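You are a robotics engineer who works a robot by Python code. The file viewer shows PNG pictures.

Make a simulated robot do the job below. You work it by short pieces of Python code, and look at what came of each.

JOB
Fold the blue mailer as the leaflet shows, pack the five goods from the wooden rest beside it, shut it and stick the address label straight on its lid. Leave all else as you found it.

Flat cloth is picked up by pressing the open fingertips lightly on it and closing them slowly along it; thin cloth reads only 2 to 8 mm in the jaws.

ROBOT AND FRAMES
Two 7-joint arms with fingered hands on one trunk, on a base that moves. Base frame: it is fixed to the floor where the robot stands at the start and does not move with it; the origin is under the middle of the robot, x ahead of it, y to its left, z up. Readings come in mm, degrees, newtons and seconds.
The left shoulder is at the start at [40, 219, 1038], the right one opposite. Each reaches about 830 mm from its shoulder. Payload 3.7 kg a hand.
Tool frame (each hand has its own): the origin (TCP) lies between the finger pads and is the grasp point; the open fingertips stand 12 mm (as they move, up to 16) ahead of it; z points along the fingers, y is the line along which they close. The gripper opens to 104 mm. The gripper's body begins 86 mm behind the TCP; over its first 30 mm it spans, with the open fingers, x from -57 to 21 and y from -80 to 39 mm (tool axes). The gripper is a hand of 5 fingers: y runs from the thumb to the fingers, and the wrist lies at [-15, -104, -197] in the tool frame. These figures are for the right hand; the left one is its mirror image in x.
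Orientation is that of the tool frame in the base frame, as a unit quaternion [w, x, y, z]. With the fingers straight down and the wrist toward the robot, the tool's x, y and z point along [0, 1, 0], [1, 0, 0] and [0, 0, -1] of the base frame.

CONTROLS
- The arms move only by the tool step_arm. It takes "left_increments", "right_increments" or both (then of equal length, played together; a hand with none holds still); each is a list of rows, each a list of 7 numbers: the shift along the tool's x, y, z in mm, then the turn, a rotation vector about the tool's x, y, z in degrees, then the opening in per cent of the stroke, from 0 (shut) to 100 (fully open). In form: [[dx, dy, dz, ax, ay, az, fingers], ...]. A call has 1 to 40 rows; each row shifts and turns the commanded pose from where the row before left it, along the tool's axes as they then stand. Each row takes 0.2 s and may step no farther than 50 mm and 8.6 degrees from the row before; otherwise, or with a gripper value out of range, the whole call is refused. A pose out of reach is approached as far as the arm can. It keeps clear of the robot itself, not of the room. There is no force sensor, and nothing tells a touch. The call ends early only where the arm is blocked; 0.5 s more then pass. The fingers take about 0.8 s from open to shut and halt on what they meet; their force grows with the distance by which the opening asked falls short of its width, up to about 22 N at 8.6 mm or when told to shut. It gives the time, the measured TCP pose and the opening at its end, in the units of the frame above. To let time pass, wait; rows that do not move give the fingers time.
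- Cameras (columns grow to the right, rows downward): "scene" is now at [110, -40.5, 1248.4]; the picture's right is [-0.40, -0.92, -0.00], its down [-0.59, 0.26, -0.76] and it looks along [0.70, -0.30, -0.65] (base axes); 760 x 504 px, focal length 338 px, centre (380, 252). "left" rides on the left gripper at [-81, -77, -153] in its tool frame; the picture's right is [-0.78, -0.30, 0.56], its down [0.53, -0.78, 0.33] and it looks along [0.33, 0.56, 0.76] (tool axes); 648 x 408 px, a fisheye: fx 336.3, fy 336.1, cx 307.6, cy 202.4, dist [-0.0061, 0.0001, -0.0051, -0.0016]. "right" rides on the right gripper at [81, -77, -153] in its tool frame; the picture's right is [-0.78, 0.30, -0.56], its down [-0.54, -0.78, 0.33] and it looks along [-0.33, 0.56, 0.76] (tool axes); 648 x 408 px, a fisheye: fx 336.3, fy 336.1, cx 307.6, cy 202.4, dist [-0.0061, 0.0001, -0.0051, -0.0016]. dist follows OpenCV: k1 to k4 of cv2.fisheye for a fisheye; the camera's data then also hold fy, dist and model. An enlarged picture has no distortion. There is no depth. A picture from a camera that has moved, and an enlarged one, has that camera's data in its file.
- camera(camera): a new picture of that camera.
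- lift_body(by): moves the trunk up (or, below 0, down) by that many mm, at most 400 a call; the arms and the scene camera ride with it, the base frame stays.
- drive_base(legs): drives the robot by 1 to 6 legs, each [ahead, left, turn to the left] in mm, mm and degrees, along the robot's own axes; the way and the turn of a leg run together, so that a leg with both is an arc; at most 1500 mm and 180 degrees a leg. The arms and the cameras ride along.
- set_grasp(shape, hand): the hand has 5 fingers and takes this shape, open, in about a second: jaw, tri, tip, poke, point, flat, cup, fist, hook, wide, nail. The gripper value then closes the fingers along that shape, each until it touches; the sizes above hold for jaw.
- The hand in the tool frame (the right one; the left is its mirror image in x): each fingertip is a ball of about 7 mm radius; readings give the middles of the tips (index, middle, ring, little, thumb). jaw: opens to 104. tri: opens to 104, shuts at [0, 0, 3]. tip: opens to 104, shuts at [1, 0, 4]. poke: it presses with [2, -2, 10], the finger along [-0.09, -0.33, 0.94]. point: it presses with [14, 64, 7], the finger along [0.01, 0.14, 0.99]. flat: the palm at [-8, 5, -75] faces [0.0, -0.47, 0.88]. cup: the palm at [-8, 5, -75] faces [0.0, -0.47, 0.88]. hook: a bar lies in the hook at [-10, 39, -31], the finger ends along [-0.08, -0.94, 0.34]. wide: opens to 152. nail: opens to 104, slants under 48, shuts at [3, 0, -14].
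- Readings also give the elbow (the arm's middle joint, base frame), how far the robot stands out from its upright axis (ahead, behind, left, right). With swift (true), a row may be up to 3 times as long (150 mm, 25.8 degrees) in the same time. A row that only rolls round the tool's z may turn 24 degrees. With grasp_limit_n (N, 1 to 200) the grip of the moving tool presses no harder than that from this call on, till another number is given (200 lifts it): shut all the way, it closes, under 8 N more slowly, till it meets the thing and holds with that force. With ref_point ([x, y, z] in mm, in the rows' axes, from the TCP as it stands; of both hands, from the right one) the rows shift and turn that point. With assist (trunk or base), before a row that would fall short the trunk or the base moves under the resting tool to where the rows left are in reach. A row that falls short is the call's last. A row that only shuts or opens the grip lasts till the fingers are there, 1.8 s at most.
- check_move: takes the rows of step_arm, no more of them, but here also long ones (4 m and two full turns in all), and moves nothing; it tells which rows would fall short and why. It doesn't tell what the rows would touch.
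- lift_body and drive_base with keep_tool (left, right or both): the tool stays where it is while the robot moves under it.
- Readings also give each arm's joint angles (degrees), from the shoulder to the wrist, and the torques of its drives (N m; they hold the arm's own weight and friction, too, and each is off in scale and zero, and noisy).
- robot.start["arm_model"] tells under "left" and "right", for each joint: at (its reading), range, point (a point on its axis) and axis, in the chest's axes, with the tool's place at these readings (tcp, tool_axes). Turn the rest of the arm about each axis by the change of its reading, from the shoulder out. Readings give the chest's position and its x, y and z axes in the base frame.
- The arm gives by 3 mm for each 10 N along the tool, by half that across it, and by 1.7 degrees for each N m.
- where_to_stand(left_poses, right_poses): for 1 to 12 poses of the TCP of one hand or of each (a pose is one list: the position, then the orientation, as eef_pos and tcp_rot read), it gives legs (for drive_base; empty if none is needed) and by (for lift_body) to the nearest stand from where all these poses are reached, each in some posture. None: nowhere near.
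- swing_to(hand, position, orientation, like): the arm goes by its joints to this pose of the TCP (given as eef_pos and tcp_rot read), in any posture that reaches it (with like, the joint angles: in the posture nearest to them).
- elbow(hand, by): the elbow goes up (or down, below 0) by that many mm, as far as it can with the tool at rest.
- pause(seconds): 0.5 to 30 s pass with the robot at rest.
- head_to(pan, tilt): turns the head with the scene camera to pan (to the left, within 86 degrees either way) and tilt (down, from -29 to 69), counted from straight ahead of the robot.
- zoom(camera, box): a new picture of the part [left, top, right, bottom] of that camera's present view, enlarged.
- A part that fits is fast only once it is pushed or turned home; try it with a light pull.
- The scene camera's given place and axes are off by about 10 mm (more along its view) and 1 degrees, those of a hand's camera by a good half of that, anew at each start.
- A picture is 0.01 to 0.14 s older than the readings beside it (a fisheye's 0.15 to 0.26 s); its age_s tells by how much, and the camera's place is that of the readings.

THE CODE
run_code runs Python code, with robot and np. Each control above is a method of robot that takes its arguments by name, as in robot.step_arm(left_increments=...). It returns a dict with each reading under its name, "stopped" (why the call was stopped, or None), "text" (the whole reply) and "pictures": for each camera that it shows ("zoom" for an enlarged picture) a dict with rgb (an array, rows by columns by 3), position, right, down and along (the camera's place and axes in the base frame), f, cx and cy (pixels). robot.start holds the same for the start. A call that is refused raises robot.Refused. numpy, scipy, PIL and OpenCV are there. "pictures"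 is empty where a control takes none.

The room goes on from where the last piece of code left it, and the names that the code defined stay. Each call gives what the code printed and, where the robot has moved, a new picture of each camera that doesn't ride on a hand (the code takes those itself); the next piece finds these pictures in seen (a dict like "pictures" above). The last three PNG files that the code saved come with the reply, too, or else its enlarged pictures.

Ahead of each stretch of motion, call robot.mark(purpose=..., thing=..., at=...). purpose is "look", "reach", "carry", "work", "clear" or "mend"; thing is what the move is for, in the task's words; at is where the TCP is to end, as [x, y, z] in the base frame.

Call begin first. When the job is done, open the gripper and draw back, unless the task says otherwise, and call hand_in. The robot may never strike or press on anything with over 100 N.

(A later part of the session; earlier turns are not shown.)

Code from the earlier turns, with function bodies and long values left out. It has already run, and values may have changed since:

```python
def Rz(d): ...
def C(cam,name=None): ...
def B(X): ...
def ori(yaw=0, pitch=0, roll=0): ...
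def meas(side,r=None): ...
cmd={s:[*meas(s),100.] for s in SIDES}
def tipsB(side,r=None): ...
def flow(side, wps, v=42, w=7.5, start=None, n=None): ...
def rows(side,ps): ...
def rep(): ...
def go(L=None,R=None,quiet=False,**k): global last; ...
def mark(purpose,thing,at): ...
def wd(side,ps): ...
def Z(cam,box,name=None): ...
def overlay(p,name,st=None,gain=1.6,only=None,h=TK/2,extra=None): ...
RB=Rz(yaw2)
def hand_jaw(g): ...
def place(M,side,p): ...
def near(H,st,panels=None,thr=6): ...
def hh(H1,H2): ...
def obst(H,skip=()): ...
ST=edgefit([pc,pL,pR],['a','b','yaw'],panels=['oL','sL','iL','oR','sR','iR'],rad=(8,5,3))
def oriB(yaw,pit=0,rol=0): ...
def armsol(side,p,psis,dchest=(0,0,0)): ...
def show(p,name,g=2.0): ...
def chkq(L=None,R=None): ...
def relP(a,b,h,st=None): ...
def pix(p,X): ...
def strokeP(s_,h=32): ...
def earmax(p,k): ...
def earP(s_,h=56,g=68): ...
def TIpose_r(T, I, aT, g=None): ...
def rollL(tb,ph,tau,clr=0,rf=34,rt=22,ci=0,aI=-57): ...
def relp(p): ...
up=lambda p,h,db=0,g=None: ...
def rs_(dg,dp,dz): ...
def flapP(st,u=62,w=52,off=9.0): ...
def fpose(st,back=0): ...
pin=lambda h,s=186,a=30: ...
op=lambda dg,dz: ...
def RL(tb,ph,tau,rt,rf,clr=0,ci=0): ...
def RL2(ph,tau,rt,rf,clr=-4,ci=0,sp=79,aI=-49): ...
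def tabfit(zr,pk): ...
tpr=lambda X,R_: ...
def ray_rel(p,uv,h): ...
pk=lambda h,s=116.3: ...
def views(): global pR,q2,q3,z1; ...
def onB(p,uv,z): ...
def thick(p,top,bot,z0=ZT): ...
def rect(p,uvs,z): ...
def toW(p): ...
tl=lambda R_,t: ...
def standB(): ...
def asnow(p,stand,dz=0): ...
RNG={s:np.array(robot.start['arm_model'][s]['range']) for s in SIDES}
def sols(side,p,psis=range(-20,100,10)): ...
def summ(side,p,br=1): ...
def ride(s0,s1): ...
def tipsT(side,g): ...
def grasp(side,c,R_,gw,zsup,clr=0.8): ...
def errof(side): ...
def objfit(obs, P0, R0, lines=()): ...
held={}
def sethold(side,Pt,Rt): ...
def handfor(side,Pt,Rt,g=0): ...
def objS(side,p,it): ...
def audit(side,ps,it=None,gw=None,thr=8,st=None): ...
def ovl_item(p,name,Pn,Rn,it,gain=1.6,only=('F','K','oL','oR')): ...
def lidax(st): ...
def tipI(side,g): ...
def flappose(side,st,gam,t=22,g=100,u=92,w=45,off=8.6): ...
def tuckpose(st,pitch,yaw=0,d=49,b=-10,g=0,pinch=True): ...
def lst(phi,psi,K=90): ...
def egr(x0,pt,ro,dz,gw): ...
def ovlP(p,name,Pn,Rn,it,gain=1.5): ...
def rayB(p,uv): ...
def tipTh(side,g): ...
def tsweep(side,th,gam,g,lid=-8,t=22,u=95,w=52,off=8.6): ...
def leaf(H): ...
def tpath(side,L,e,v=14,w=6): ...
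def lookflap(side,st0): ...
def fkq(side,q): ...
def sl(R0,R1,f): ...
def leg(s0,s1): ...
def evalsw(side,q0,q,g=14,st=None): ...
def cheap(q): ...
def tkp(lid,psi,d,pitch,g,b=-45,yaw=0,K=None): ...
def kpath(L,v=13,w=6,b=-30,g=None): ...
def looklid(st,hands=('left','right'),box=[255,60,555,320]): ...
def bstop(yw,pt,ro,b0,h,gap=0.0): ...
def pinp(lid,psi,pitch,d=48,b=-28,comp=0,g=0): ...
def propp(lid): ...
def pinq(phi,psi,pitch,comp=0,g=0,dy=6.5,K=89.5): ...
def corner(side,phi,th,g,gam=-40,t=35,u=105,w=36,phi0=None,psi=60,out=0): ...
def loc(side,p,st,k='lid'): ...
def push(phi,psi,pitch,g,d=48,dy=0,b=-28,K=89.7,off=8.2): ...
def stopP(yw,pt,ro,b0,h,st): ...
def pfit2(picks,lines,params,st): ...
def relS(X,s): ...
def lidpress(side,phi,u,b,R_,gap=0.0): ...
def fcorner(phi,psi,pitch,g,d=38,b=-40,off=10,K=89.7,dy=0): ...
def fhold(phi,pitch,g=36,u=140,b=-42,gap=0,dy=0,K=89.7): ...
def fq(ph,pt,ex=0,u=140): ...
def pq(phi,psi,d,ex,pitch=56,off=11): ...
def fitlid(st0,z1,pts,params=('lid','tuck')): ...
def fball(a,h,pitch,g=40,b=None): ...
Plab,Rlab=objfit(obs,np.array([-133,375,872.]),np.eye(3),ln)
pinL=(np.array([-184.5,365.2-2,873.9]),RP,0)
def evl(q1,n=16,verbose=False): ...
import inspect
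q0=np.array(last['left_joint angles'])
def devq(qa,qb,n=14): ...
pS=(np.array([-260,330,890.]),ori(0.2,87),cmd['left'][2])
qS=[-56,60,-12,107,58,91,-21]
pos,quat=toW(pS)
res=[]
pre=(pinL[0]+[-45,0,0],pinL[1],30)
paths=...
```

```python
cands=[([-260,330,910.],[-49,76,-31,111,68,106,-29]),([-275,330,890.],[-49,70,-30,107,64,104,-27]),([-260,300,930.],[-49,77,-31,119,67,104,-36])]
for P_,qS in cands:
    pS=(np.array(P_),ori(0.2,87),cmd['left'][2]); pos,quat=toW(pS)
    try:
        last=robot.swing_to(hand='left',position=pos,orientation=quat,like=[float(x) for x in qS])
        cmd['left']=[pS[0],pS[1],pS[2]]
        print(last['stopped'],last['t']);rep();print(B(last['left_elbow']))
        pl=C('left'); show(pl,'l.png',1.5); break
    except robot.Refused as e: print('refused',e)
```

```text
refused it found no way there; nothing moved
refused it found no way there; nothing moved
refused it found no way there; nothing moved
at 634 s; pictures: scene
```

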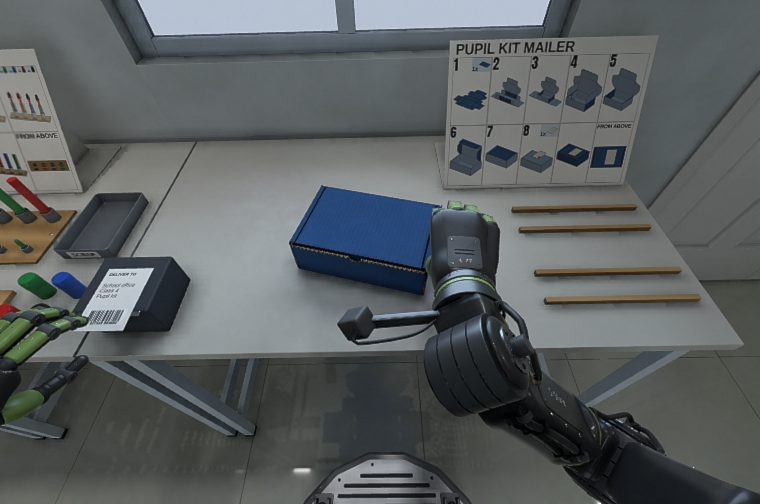

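```python
cur=(meas('left')[0],meas('left')[1],45)
pS=(np.array([-250,355,885.]),ori(0.2,87),45)
T_=[x for x in sols('left',pS,range(20,100,20)) if x[1][5]>0 and x[1][1]<90]
print(T_)
for psi,q,e in armsol('left',cur,range(60,220,10)):
    m=np.minimum(q-RNG['left'][:,0],RNG['left'][:,1]-q).min()
    if m>0 and q[5]>0:
        print(psi,q.round(0),round(m),fkq('left',q)[2][3].round(0),[round(devq(q,t[1].astype(float),10)[0]) for t in T_])
```

```text
[(20, array([-17, -13,  65, 103, -42,  74,  70]), 10), (40, array([-30,  -5,  50, 103, -25,  65,  56]), 18), (60, array([-40,   6,  36, 103,  -5,  61,  39]), 26), (80, array([-48,  19,  25, 103,  15,  63,  20]), 18)]
60 [-47.  14.  51. 125. -46.  45.  87.] 19 [-694.  254.  929.] [24, 6, 9, 23]
70 [-54.  20.  48. 125. -35.  39.  77.] 12 [-709.  282.  961.] [37, 15, 2, 17]
80 [-61.  26.  45. 125. -19.  34.  63.] 5 [-717.  311.  995.] [52, 28, 9, 8]
100 [ 106.  142. -138.  125.   16.   34.   30.] 5 [-708.  367. 1066.] [385, 352, 314, 273]
110 [  98.  136. -138.  125.   32.   38.   16.] 9 [-693.  393. 1100.] [384, 352, 316, 274]
120 [  89.  129. -137.  125.   44.   43.    5.] 10 [-670.  415. 1132.] [379, 349, 314, 272]
130 [  79.  123. -134.  125.   54.   50.   -3.] 13 [-641.  435. 1161.] [370, 340, 307, 266]
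140 [  67.  118. -129.  125.   62.   58.   -9.] 18 [-606.  450. 1186.] [359, 330, 296, 255]
150 [  50.  113. -119.  125.   68.   66.  -14.] 19 [-567.  460. 1206.] [337, 310, 278, 239]
160 [  28.  110. -103.  125.   73.   75.  -17.] 19 [-525.  466. 1221.] [301, 275, 245, 210]
170 [  2. 109. -84. 125.  77.  84. -20.] 19 [-480.  467. 1230.] [256, 229, 200, 169]
180 [-22. 111. -67. 125.  81.  93. -21.] 19 [-435.  462. 1233.] [218, 188, 158, 129]
180 [158.  69. 113. 125.  81.  93. -21.] 12 [-435.  462. 1233.] [435, 473, 508, 540]
190 [-41. 116. -55. 125.  85. 102. -22.] 13 [-391.  453. 1230.] [196, 162, 130, 100]
190 [139.  64. 125. 125.  85. 102. -22.] 13 [-391.  453. 1230.] [419, 456, 491, 522]
200 [-55. 121. -48. 125.  89. 111. -23.] 4 [-349.  439. 1221.] [187, 150, 114, 82]
200 [125.  59. 132. 125.  89. 111. -23.] 4 [-349.  439. 1221.] [404, 441, 475, 506]
at 634 s; pictures: none, as the robot has not moved
```

```python
mark('mend','left arm posture, to reach the address label',meas('left')[0])
last=robot.elbow(hand='left',by=186)
print(last['stopped'],last['t'],last['text'][:200]);rep();print(B(last['left_elbow']))
```

```text
None 637.0 t: 637.0
left_eef_pos: [441.4, -60.4, 927.3]
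left_tcp_rot: [0.377, 0.745, 0.457, 0.305]
left_finger_gap: 48.6
left_shape: jaw
left_fingertips: [[-6.3, 31.9, 3.6], [10.6, 31.2, 4.6], [27.5, 32.1, 0.4],
left P [-232.1  334.8  927.3] err [-3.4  4.4  0.7] rot [-0.4  0.2  0.1] gap 48.6 q [ 18. 109. -96. 124.  74.  79. -18.]
right P [-120.1 -145.4  972.1] err [-1.9  3.6  1.9] rot [-0.1 -0.2 -0.1] gap 33.0 q [  20.   13.  -54.  144.  -40. -101.   42.]
[-505.1  465.  1226.7]
at 637 s; pictures: scene
```

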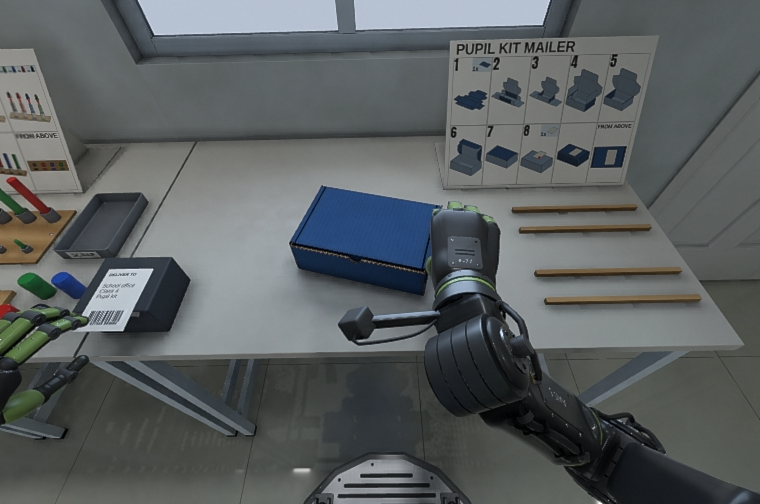

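```python
q0=np.array(last['left_joint angles'])
for P_ in ([-255,355,885.],[-265,363,880.]):
    p=(np.array(P_),ori(0.2,87),45)
    for psi,q,m in sols('left',p,range(40,150,20)):
        if q[1]<90 and q[5]>0:
            d,s=devq(q0,q.astype(float),12); print(P_,psi,q.tolist(),m,'dev',round(d),'sink',round(s),evl(q.astype(float))[1])
pre=(pinL[0]+[-45,0,0],pinL[1],30)
paths={'direct':[pre,(pinL[0],pinL[1],30)],
 'via2':[(np.array([-245,350,900.]),ori(0,80),35),pre,(pinL[0],pinL[1],30)]}
for k,w in paths.items():
    for v,ww in ((42,7.5),(20,4),(10,2)):
        L=flow('left',w,v=v,w=ww)
        t=robot.check_move(left_increments=rows('left',L[:40]))['text']
        print(k,v,len(L),t.split('\n')[0][:600])
```

```text
[-255, 355, 885.0] 40 [-30, -6, 51, 103, -26, 67, 57] 17 dev 258 sink 0 -5
[-255, 355, 885.0] 60 [-41, 5, 37, 103, -6, 62, 40] 25 dev 228 sink 0 17
[-255, 355, 885.0] 80 [-48, 17, 26, 103, 14, 63, 21] 18 dev 198 sink 0 17
[-255, 355, 885.0] 100 [-54, 31, 15, 103, 32, 70, 5] 12 dev 162 sink 0 13
[-255, 355, 885.0] 120 [-57, 46, 3, 103, 48, 80, -8] 9 dev 124 sink 0 18
[-255, 355, 885.0] 140 [-55, 61, -12, 103, 60, 93, -17] 11 dev 84 sink 0 20
[-265, 363, 880.0] 40 [-29, -7, 54, 101, -27, 69, 59] 16 dev 256 sink 0 -11
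[-265, 363, 880.0] 60 [-40, 4, 40, 101, -8, 64, 42] 26 dev 226 sink 0 20
[-265, 363, 880.0] 80 [-48, 16, 28, 101, 12, 65, 25] 18 dev 195 sink 0 16
[-265, 363, 880.0] 100 [-54, 30, 16, 101, 30, 71, 9] 12 dev 161 sink 0 14
[-265, 363, 880.0] 120 [-58, 44, 5, 101, 45, 80, -4] 8 dev 125 sink 0 23
[-265, 363, 880.0] 140 [-57, 59, -9, 101, 58, 93, -14] 9 dev 85 sink 0 20
direct 42 6 every row is in reach
direct 20 11 every row is in reach
direct 10 21 every row is in reach
via2 42 6 every row is in reach
via2 20 11 every row is in reach
via2 10 22 every row is in reach
at 637 s; pictures: scene
```

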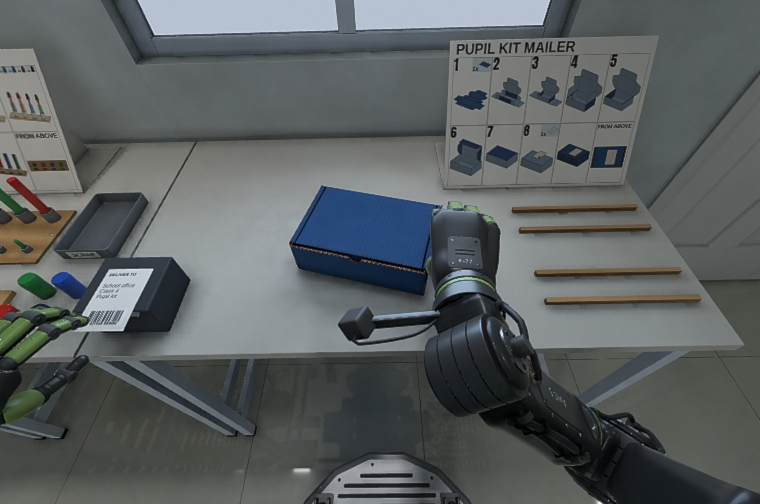

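```python
mark('reach','address label',pinL[0])
L=flow('left',[pre],v=22,w=4.5)
print(len(L),min(obst(place(hand_jaw(p[2]),'left',p)) for p in L),chkq(L))
go(L); print(B(last['left_elbow']))
pl=C('left'); show(pl,'l.png',1.5)
```

```text
8 (28, 'disp', 'thumb') check 8 : every row is in reach
t 639.0 | ["left joints allow a turn about the tool's z of: [150.0, -190.0]"]
left P [-232.5  364.5  875.5] err [-3.   1.3  1.6] rot [-0.2 -0.  -0.2] gap 31.9 q [  6.  78. -89.  98.  80. 115. -23.]
right P [-120.2 -145.4  972.1] err [-2.   3.6  1.9] rot [-0.1 -0.2 -0.1] gap 33.0 q [  19.   13.  -54.  144.  -40. -100.   42.]
[-469.8  464.3 1062.8]
at 639 s; pictures: scene, l.png
```

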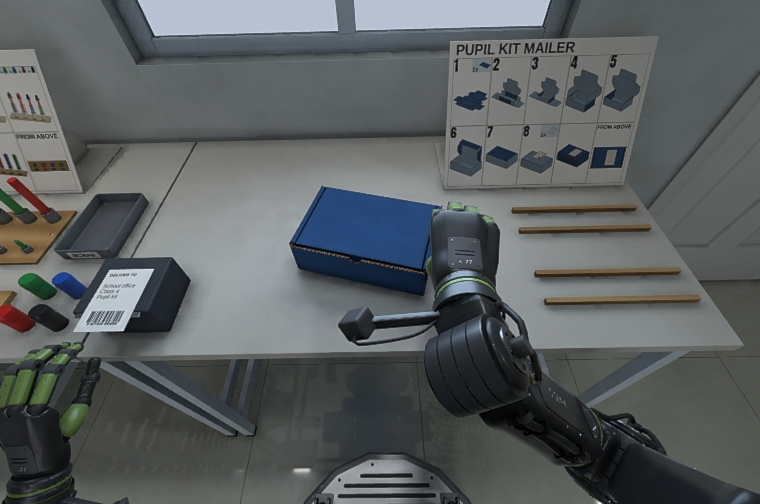

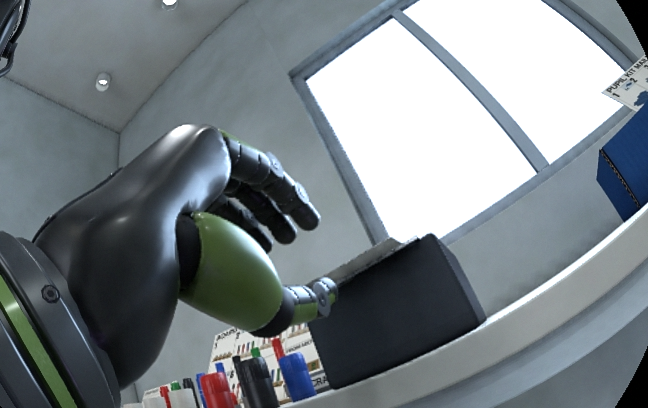

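```python
def laypose(pit,up=0,back=0,g=0):
    far=relP(58.5-back,-20.1,79.9+up); R_=oriB(0,pit)
    return (far-R_[:,2]*108+Rz(ST['yaw'])@np.array([0,-2.,0]),R_,g)
for pit in (60,66,72):
    wps=[(pinL[0],pinL[1],30),(pinL[0]+[-30,0,2],pinL[1],0),(pinL[0]+[-50,-5,30],ori(0,84),0),(np.array([-170,170,965.]),ori(-8,74),0),laypose(pit,25),laypose(pit)]
    L=flow('left',wps); print(pit,len(L),chkq(L), wd('left',L).min())
zs=Z('scene',[30,235,200,400],'zs.png'); zl=Z('left',[280,170,470,320]); show(zl,'zl.png',1.5)
ovlP(zl,'zlo.png',Plab,Rz(0.2),{'L':115.2,'Wd':76.4})
```

```text
60 17 check 17 : every row is in reach 250.0
66 17 check 17 : every row is in reach 253.0
72 17 check 17 : every row is in reach 254.0
at 639 s; pictures: scene, zs.png, zl.png, zlo.png
```

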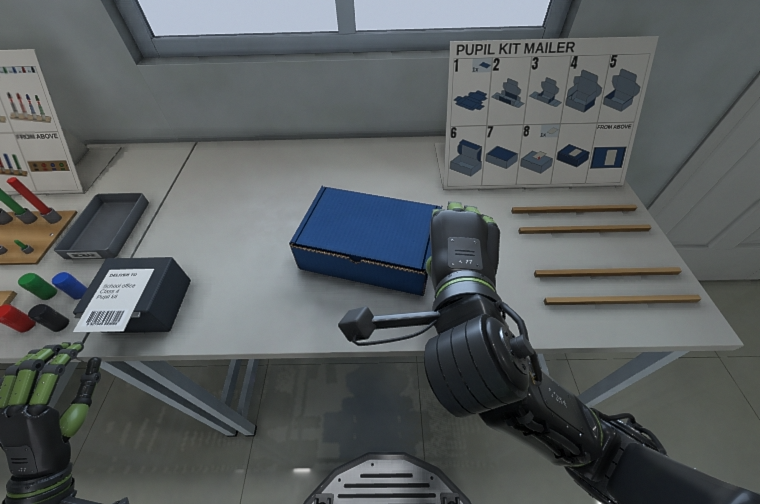

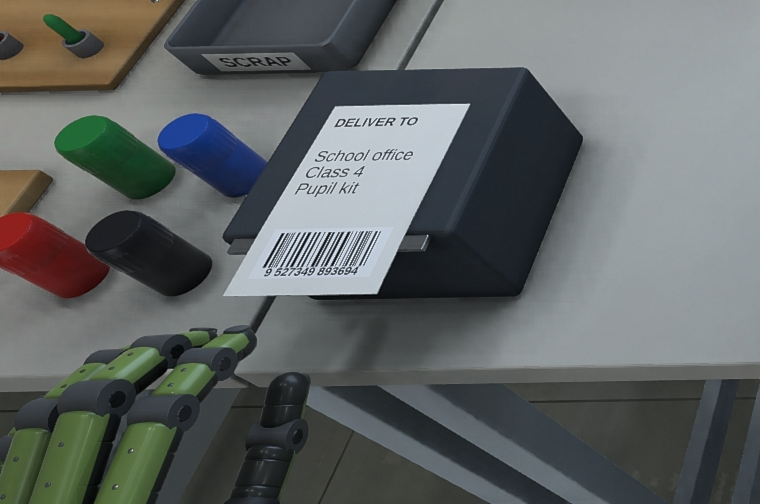

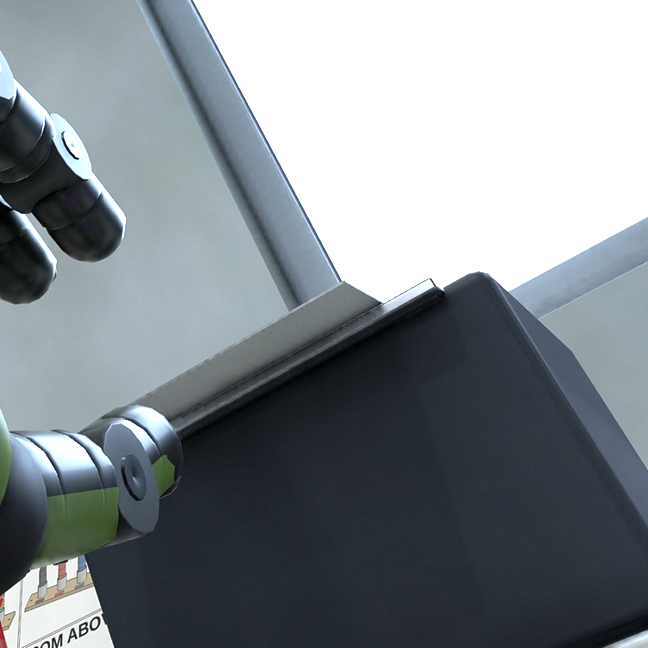

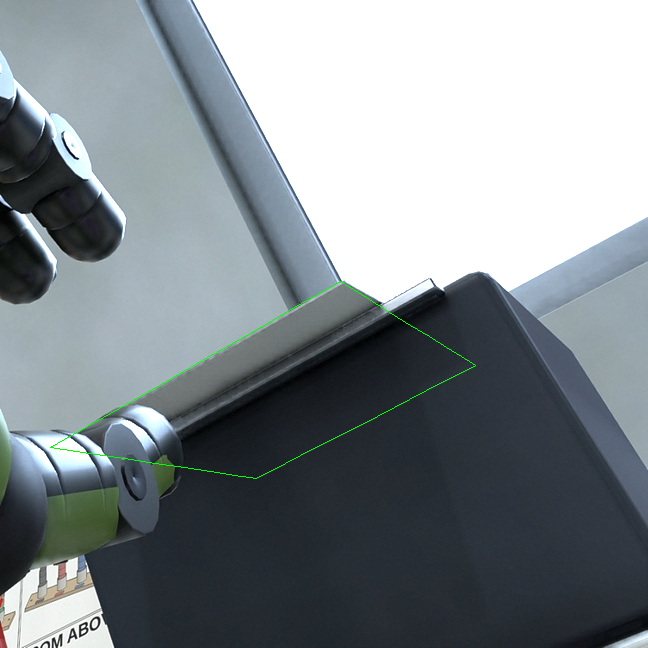

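```python
e=errof('left')
mark('reach','address label',pinL[0])
tgt=(pinL[0]-e+[-1.5,0,0],pinL[1],16)
L=flow('left',[(pinL[0]-e+[-14,0,0],pinL[1],22),tgt],v=14); print(len(L),chkq(L))
go(L); print(tipsB('left').round(1))
zl=Z('left',[240,170,430,320]); show(zl,'zl.png',1.5); zs=Z('scene',[30,235,200,400],'zs.png')
```

```text
4 check 4 : every row is in reach
t 640.9 | ["left joints allow a turn about the tool's z of: [150.0, -190.0]"]
left P [-186.2  363.2  873.2] err [-3.2  1.3  0.9] rot [-0.2  0.1 -0.1] gap 17.4 q [ 10.  76. -85.  96.  82. 108. -21.]
right P [-120.1 -145.5  972.2] err [-2.   3.5  2. ] rot [ 0.  -0.2 -0. ] gap 33.0 q [  19.   13.  -54.  144.  -40. -100.   42.]
[[-183.3  357.5  886.7]
 [-182.4  374.7  887.5]
 [-185.3  392.2  889.1]
 [-197.7  405.   891.4]
 [-185.7  362.8  862.9]]
at 641 s; pictures: scene, zl.png, zs.png
```

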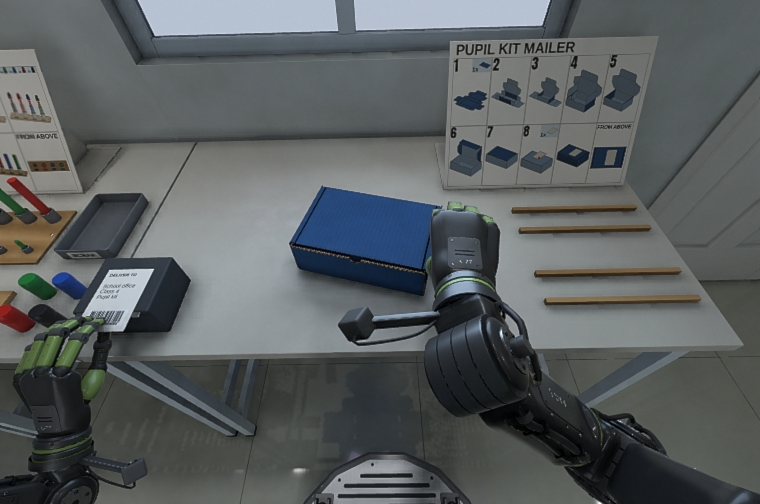

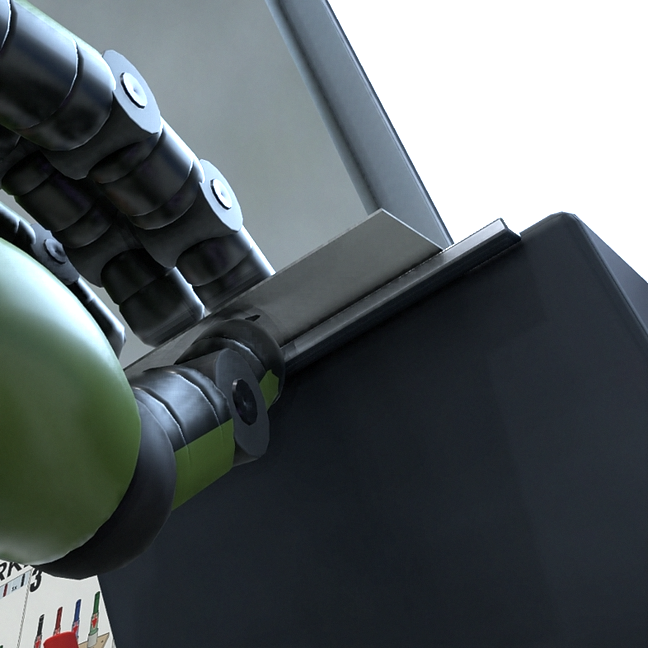

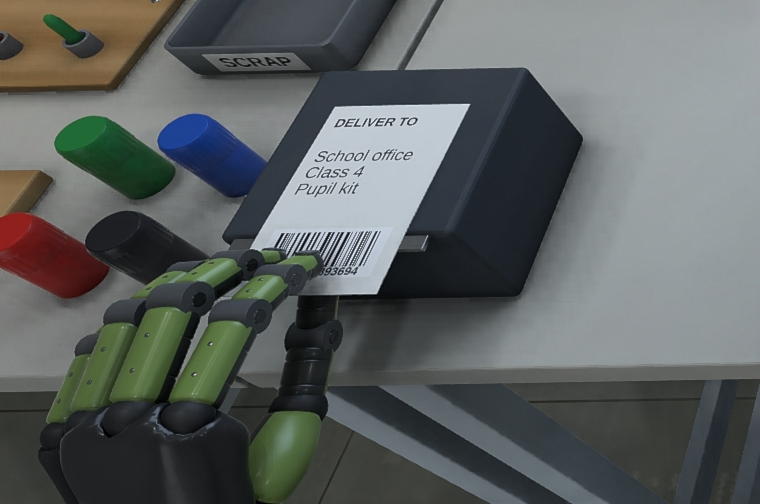

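```python
print(last['left_fingertips'],last['left_finger_gap'],cmd['left'][2]); print(tipsT('left',16))
r=robot.camera(camera='left'); print({k:r[k] for k in r if 'left_f' in k})
zl=Z('left',[280,225,360,300]); show(zl,'zl.png',1.8)
overlay(zl,'zlo.png',only=['none'],extra=tipsB('left'))
```

```text
[[-5.8, 13.6, 2.2], [11.4, 14.5, 3.1], [28.9, 16.0, 0.1], [41.7, 17.7, -12.4], [-0.4, -10.3, 1.1]] 17.4 16.0
[[ -6.   15.7   4. ]
 [ 11.   15.7   4. ]
 [ 27.5  16.7   0.4]
 [ -0.  -16.2   3.1]]
{}
at 641 s; pictures: zl.png, zlo.png
```

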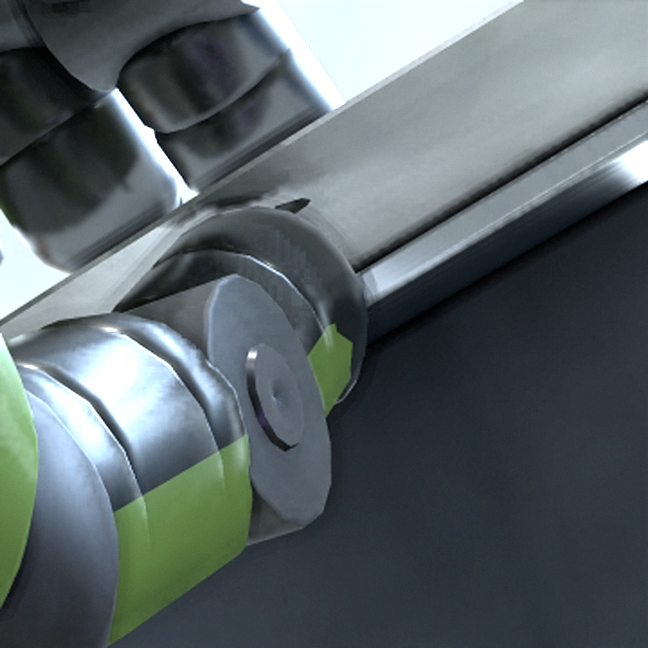

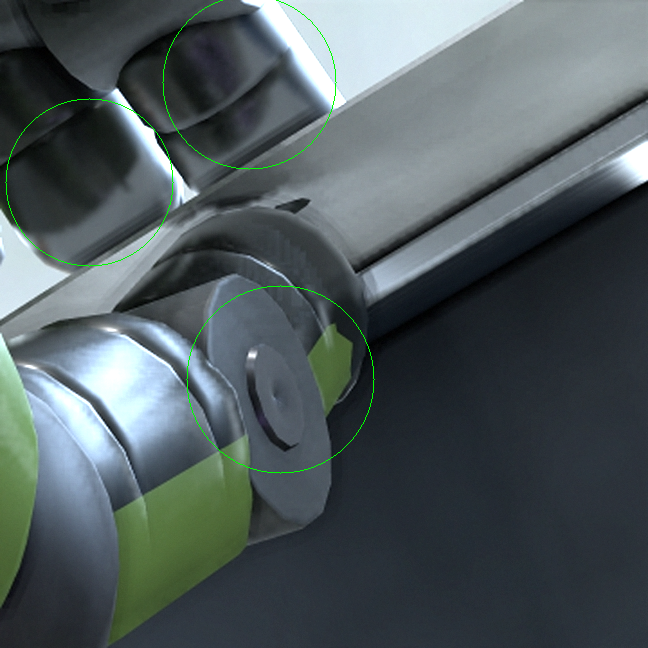

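```python
c=cmd['left']
go([(c[0],c[1],0)],grasp_limit_n=14); print(last['left_fingertips']); print(tipsB('left').round(1))
zl=Z('left',[240,170,430,320]); show(zl,'zl.png',1.5); zs=Z('scene',[30,235,200,400],'zs.png')
```

```text
t 642.2 | ["left joints allow a turn about the tool's z of: [150.0, -190.0]"]
left P [-185.6  363.2  873.8] err [-2.6  1.3  1.5] rot [ 0.   0.1 -0.3] gap 0.0 q [ 10.  76. -85.  96.  82. 108. -22.]
right P [-119.9 -145.5  972. ] err [-1.7  3.5  1.8] rot [-0.1 -0.2 -0.1] gap 33.0 q [  19.   13.  -54.  144.  -40. -100.   42.]
[[-6.0, 6.5, 3.9], [10.9, 6.4, 4.1], [28.4, 6.8, 0.7], [42.8, 3.8, -11.7], [-0.3, -4.9, 2.2]]
[[-181.4  357.2  880.1]
 [-181.2  374.1  880. ]
 [-184.5  391.6  880.6]
 [-197.   406.   878.2]
 [-183.7  362.9  868.8]]
at 642 s; pictures: scene, zl.png, zs.png
```

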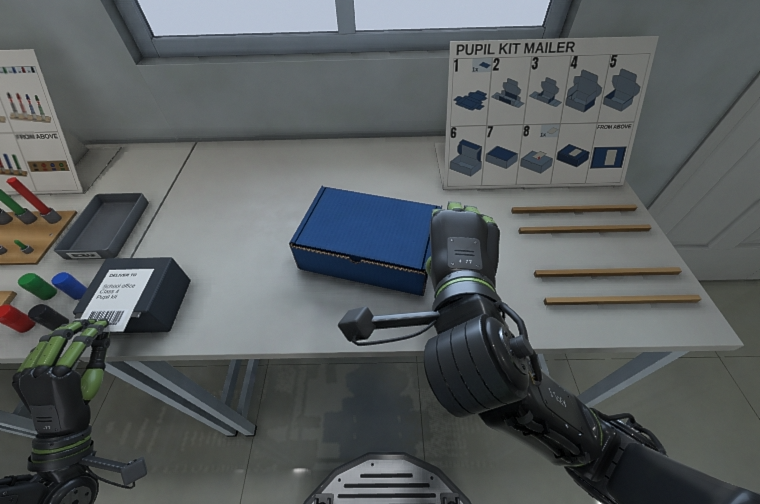

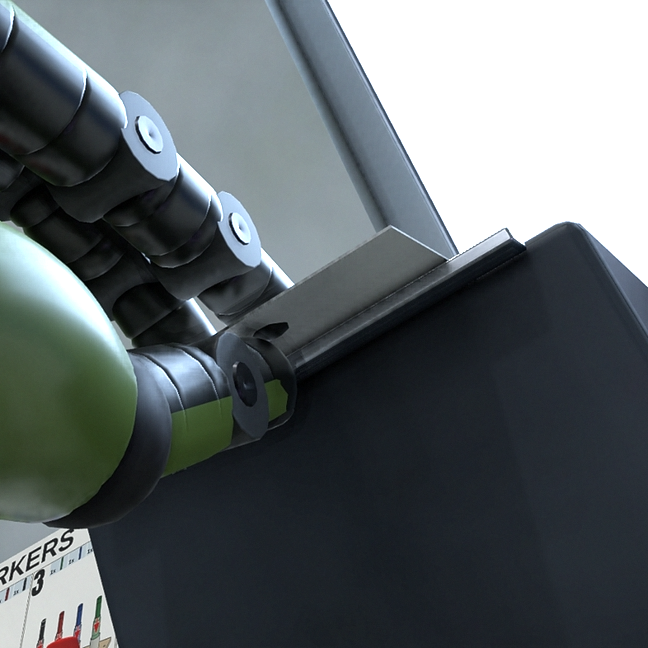

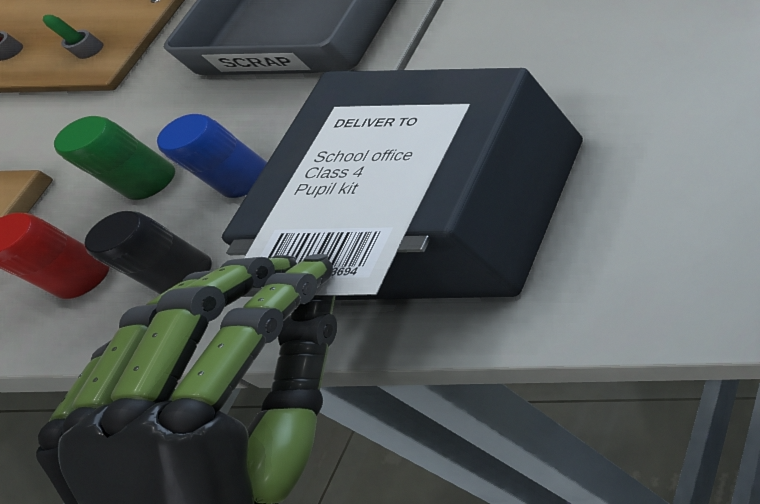

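```python
sethold('left',Plab,Rz(0.2)); print(held['left'])
c=cmd['left']; mark('carry','address label',laypose(66)[0])
L=[(c[0]+np.array([-d,0,u]),c[1],0) for d,u in ((4,0),(11,0.3),(20,1),(30,2.5))]
print(chkq(L)); go(L); print(last['left_fingertips'])
zl=Z('left',[240,150,460,320]); show(zl,'zl.png',1.5); zs=Z('scene',[30,235,200,400],'zs.png')
```

```text
(array([ 2. ,  3.2, 51.3]), array([[ 0. ,  1. ,  0. ],
       [ 0.1, -0. ,  1. ],
       [ 1. , -0. , -0.1]]))
check 4 : every row is in reach
t 643.7 | ["left joints allow a turn about the tool's z of: [150.0, -190.0]"]
left P [-214.6  363.4  876.5] err [-1.6  1.5  1.7] rot [-0.2  0.1 -0.1] gap 0.0 q [  6.  78. -87.  98.  81. 112. -23.]
right P [-119.6 -145.3  971.9] err [-1.4  3.6  1.7] rot [-0.1 -0.2 -0.1] gap 33.0 q [  19.   13.  -54.  144.  -40. -100.   42.]
[[-6.0, 6.5, 3.9], [10.9, 6.4, 4.1], [27.3, 2.3, -1.4], [43.0, 3.1, -12.0], [-0.3, -3.8, 1.5]]
at 644 s; pictures: scene, zl.png, zs.png
```

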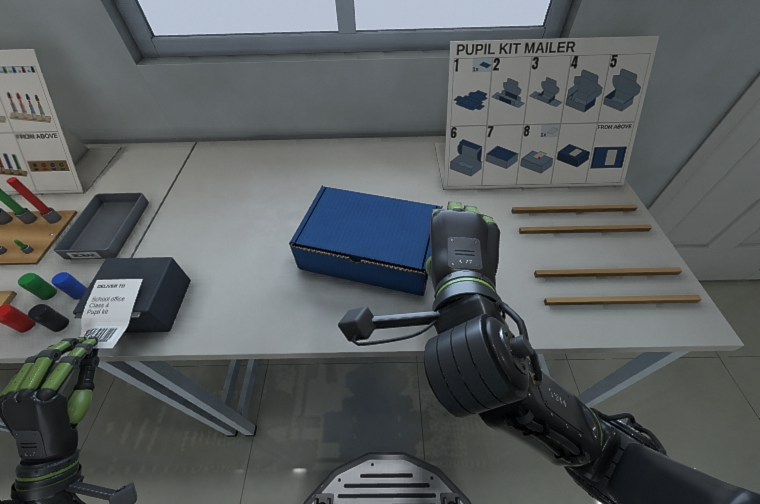

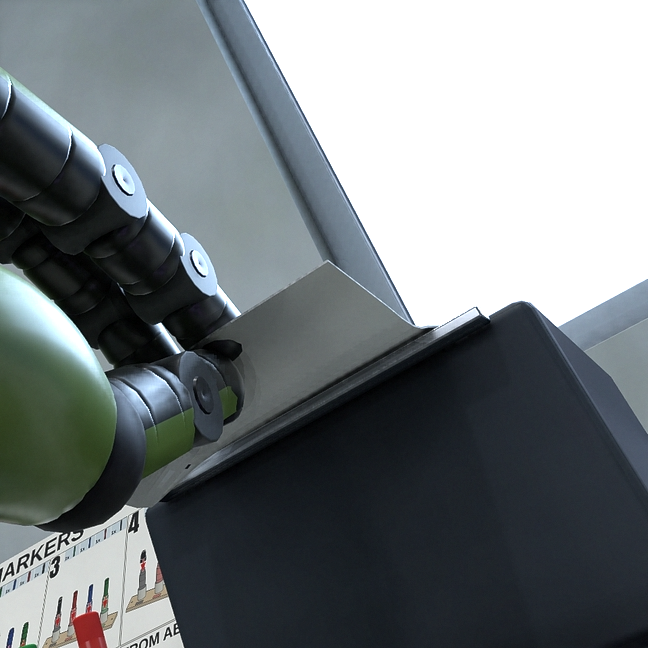

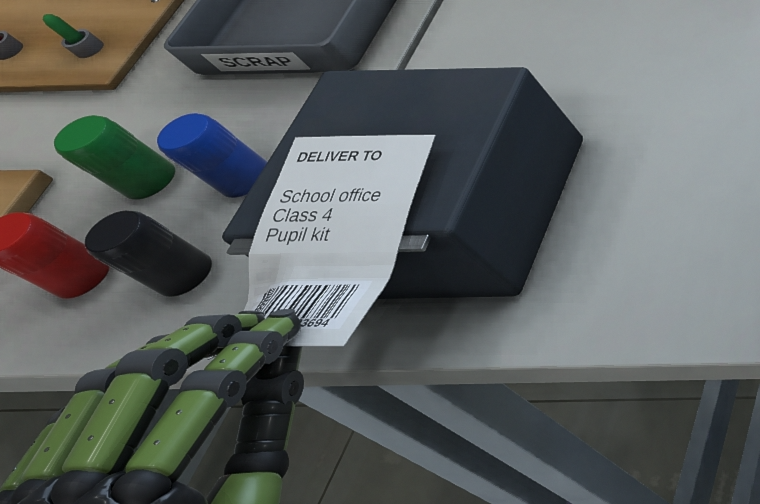

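```python
pr=C('right'); show(pr,'r.png',1.5)
for uv in [(296,138),(435,135),(346,346),(248,310),(388,280),(249,255)]:
    print(uv,[onB(zs,uv,z).round(1) for z in (864,874.2,884)])
zs2=Z('scene',[65,270,155,360],'zs2.png'); zl2=Z('left',[270,210,400,320]); show(zl2,'zl2.png',1.8)
```

```text
(296, 138) [array([-90.7, 426.3, 864. ]), array([-97.8, 415.8, 874.2]), array([-104.6,  405.6,  884. ])]
(435, 135) [array([-90.6, 347.8, 864. ]), array([-97.7, 338.9, 874.2]), array([-104.5,  330.3,  884. ])]
(346, 346) [array([-214.5,  338.2,  864. ]), array([-218.9,  329.5,  874.2]), array([-223.1,  321.2,  884. ])]
(248, 310) [array([-194.6,  397.1,  864. ]), array([-199.4,  387.2,  874.2]), array([-204.1,  377.6,  884. ])]
(388, 280) [array([-179.6,  333.6,  864. ]), array([-184.8,  325. ,  874.2]), array([-189.7,  316.8,  884. ])]
(249, 255) [array([-163.8,  413.3,  864. ]), array([-169.3,  403. ,  874.2]), array([-174.6,  393.1,  884. ])]
at 644 s; pictures: r.png, zs2.png, zl2.png
```

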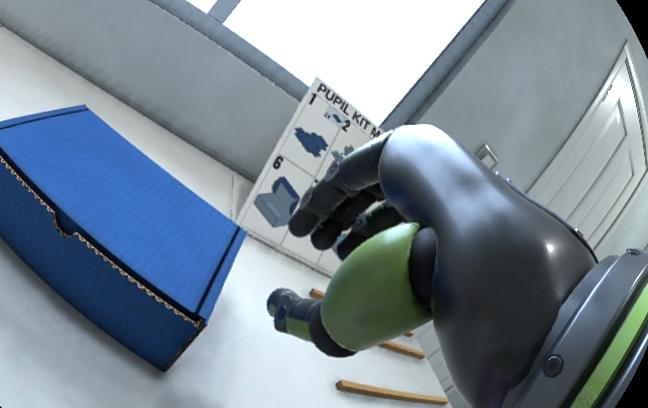

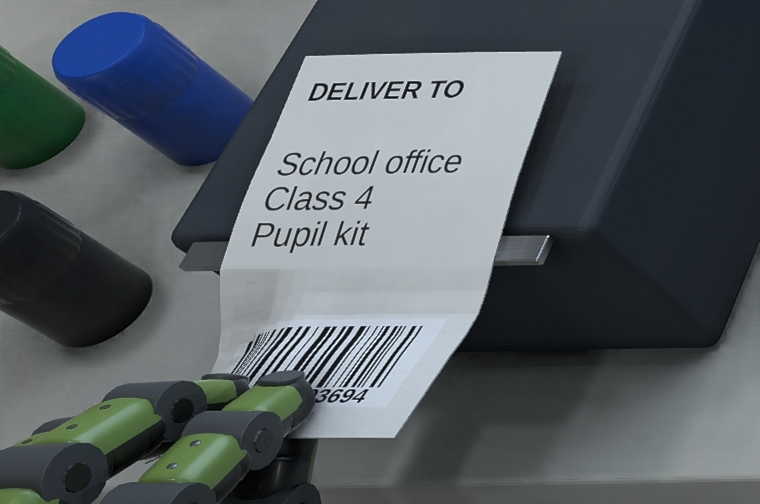

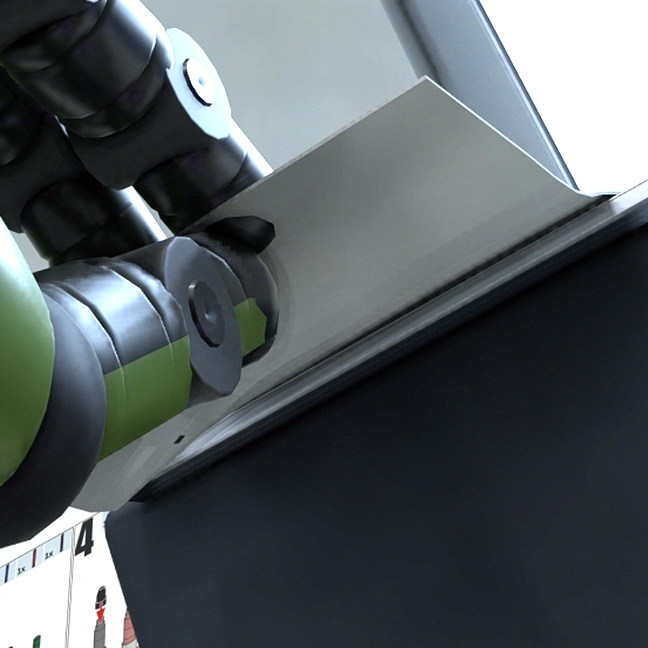

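```python
c=cmd['left']
L=flow('left',[(c[0]+[-6,0,18],ori(0,87),0),(c[0]+[-8,-14,58],ori(-1,86),0)],v=16)
print(len(L),chkq(L)); go(L); print(last['left_fingertips'])
zl=Z('left',[240,150,500,350]); show(zl,'zl.png',1.5); zs=Z('scene',[10,225,190,385],'zs.png')
```

```text
4 check 4 : every row is in reach
t 644.8 | ["left joints allow a turn about the tool's z of: [150.0, -90.0]"]
left P [-223.9  349.3  934.7] err [-2.8  1.4  1.9] rot [-0.4  0.2  0.1] gap 0.0 q [  6.  88. -86. 113.  79. 111. -27.]
right P [-119.9 -145.6  972.1] err [-1.8  3.4  1.9] rot [-0.1 -0.2 -0.1] gap 33.0 q [  19.   13.  -54.  144.  -40. -100.   42.]
[[-6.0, 6.5, 3.9], [10.9, 6.4, 4.1], [27.3, 2.3, -1.4], [43.0, 3.1, -12.0], [0.2, -5.9, 2.1]]
at 645 s; pictures: scene, zl.png, zs.png
```

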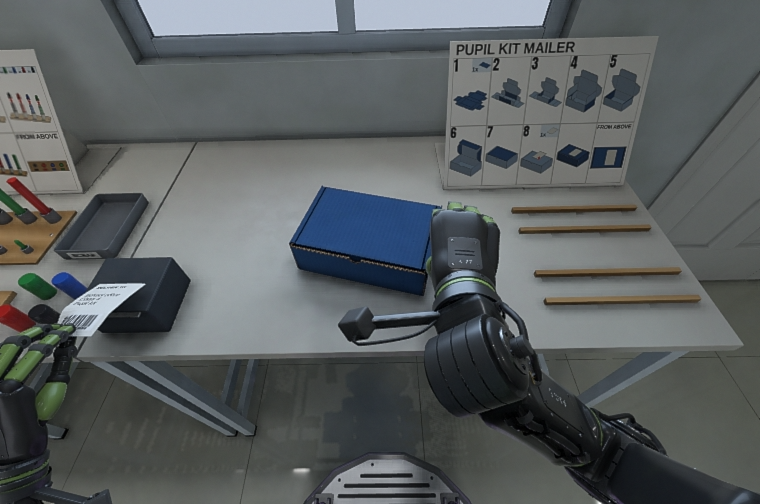

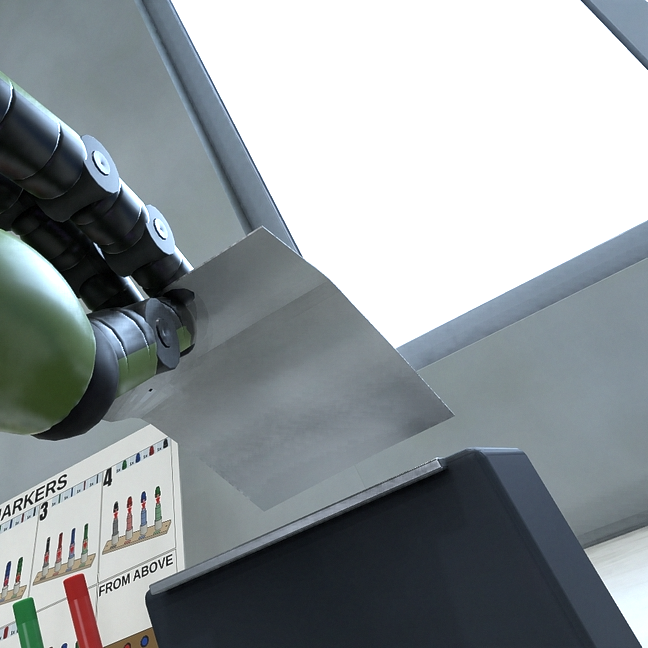

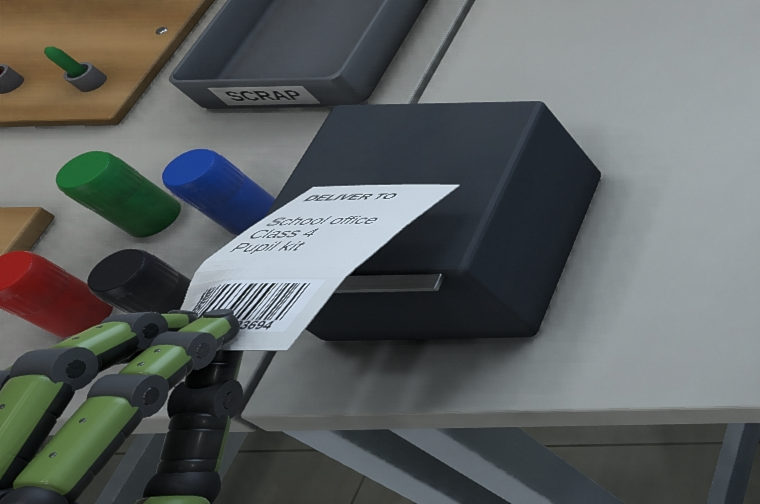

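```python
def rayB(p,uv):
    d=np.array(p['along'])+np.array(p['right'])*(uv[0]-p['cx'])/p['f']+np.array(p['down'])*(uv[1]-p['cy'])/p['f']
    o=np.ravel(B(np.array(p['position']))); d=RB.T@d; return o,d/np.linalg.norm(d)
def tri2(obs):
    A=np.zeros((3,3));b=np.zeros(3);rs=[rayB(p,uv) for p,uv in obs]
    for o,d in rs: M=np.eye(3)-np.outer(d,d);A+=M;b+=M@o
    X=np.linalg.solve(A,b); return X,[round(float(np.linalg.norm(np.cross(X-o,d))),1) for o,d in rs]
P_,R_=meas('left'); LC={}
for n,a,b in [('FR',(460,184),(455,415)),('FL',(313,186),(265,511)),('NR',(287,350),(263,226)),('bR',(337,283),(327,278))]:
    X,r=tri2([(zs,a),(zl,b)]); LC[n]=R_.T@(X-P_); print(n,X.round(1),r,'tool',LC[n].round(1),pix(zs,X).round(0),pix(zl,X).round(0))
print(np.linalg.norm(LC['FR']-LC['FL']),np.linalg.norm(LC['FR']-LC['NR']))
```

```text
FR [-118.7  311.1  891.5] [2.6, 2.6] tool [-36.2 -35.7 108.6] [466. 185.] [447. 413.]
FL [-115.6  390.   888.7] [2.2, 2.2] tool [ 42.8 -37.8 110.7] [319. 186.] [259. 510.]
NR [-228.5  313.1  935.9] [0.9, 0.9] tool [-36.3   0.7  -4.1] [290. 350.] [259. 226.]
bR [-194.1  312.7  928.9] [2.0, 2.0] tool [-36.1  -3.8  30.7] [343. 283.] [320. 277.]
79.02100831406226 118.4860185163071
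at 645 s; pictures: none, as the robot has not moved
```

```python
zl=Z('left',[240,150,500,350]); show(zl,'zl.png',1.5); zs=Z('scene',[10,225,190,385],'zs.png')
print(pix(zs,np.array([-158,305,873.])))
```

```text
[466. 271.]
at 645 s; pictures: zl.png, zs.png
```

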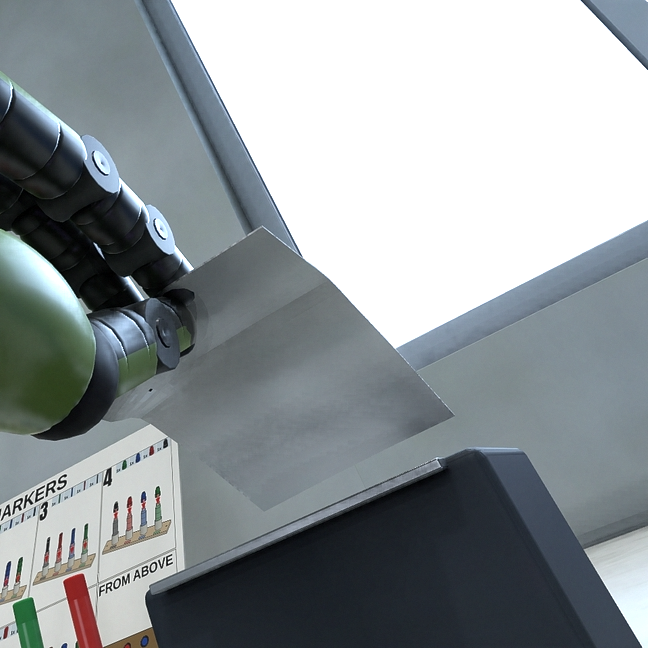

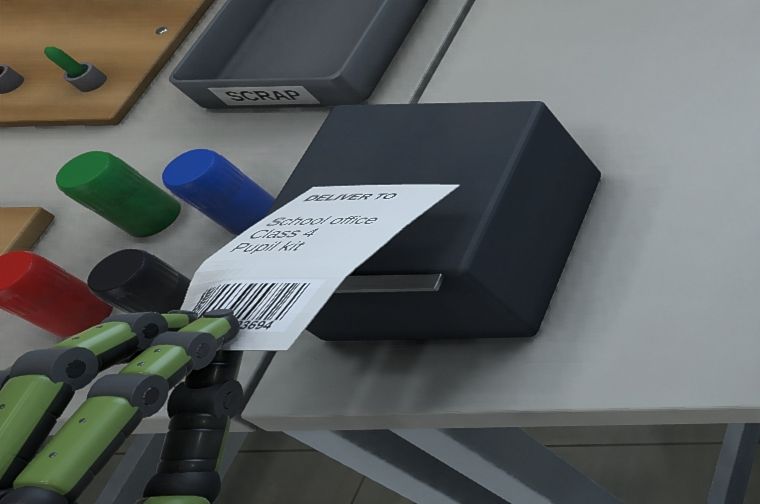

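```python
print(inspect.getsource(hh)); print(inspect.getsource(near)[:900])
farT=np.array([2.5,-35.5,105.])
def layp(pit,up,a=58.3,b=-20.1,yaw=0,ft=None):
    R_=oriB(yaw,pit); return (relP(a,b,79.9+up)-R_@(farT if ft is None else ft),R_,0)
HR=place(hand_jaw(30),'right',(meas('right')[0],meas('right')[1],30))
for pit in (72,78,84):
    for up in (15,0,-15,-22):
        p=layp(pit,up); H=place(hand_jaw(0),'left',p)
        print(pit,up,np.round(relS(p[0],ST),1),near(H,ST,thr=60)[:1],obst(H),hh(H,HR))
hov=layp(80,16); eL=np.array([-3,2,2.])
wps=[(np.array([-200,240,955.]),ori(-5,84),0),(np.array([-110,50,965.]),ori(-12,81),0),(hov[0]-eL,hov[1],0)]
L=flow('left',wps,v=34); print(len(L),chkq(L),wd('left',L))
print([ (hh(place(hand_jaw(0),'left',p),HR),obst(place(hand_jaw(0),'left',p))[0],(p[0]+p[1]@farT).round(0).tolist()) for p in L])
```

```text
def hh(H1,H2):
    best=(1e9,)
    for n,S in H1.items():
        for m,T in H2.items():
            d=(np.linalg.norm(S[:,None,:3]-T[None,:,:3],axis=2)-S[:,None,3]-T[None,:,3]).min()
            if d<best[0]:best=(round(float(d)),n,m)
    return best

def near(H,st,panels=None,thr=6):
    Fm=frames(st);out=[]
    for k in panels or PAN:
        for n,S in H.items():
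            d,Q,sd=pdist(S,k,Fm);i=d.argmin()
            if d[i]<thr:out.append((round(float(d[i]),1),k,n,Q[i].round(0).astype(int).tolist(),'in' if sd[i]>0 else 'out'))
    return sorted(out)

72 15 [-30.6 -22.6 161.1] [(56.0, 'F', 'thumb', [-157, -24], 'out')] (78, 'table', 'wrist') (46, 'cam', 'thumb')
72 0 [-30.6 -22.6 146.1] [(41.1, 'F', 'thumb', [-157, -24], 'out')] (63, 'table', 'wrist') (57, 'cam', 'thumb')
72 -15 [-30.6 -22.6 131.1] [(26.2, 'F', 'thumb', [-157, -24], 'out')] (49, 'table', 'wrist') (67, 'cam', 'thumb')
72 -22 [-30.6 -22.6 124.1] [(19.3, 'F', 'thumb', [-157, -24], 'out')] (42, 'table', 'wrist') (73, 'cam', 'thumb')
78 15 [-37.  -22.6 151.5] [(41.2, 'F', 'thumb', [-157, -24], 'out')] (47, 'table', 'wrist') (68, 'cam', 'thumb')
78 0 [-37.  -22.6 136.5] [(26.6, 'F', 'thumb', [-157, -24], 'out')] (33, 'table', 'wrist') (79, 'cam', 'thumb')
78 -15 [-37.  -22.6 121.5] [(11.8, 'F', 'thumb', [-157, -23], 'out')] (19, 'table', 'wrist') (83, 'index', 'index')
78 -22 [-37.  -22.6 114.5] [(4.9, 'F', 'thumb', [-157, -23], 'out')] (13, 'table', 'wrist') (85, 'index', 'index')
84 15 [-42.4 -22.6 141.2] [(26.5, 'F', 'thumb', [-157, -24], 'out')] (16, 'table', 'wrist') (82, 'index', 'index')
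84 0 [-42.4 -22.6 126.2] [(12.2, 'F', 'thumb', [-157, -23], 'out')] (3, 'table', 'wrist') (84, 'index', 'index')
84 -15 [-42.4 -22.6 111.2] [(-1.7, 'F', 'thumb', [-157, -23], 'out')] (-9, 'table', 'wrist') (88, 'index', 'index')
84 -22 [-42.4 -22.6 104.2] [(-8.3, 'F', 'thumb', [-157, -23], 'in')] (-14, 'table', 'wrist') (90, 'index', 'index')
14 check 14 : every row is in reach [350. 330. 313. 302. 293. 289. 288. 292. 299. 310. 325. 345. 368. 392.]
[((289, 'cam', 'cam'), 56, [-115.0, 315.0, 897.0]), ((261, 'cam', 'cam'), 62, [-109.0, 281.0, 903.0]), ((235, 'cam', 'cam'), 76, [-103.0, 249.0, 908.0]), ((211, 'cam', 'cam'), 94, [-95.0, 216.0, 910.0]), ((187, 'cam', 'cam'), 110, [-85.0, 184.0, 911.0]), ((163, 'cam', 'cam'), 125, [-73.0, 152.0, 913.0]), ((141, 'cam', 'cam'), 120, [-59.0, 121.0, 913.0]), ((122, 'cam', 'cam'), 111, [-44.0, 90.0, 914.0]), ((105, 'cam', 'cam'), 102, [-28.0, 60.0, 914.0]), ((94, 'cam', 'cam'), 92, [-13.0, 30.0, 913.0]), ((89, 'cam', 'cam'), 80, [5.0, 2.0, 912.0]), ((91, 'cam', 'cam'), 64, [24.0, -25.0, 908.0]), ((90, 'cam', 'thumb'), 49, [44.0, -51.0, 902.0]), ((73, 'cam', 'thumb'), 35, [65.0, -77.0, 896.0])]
at 645 s; pictures: scene
```

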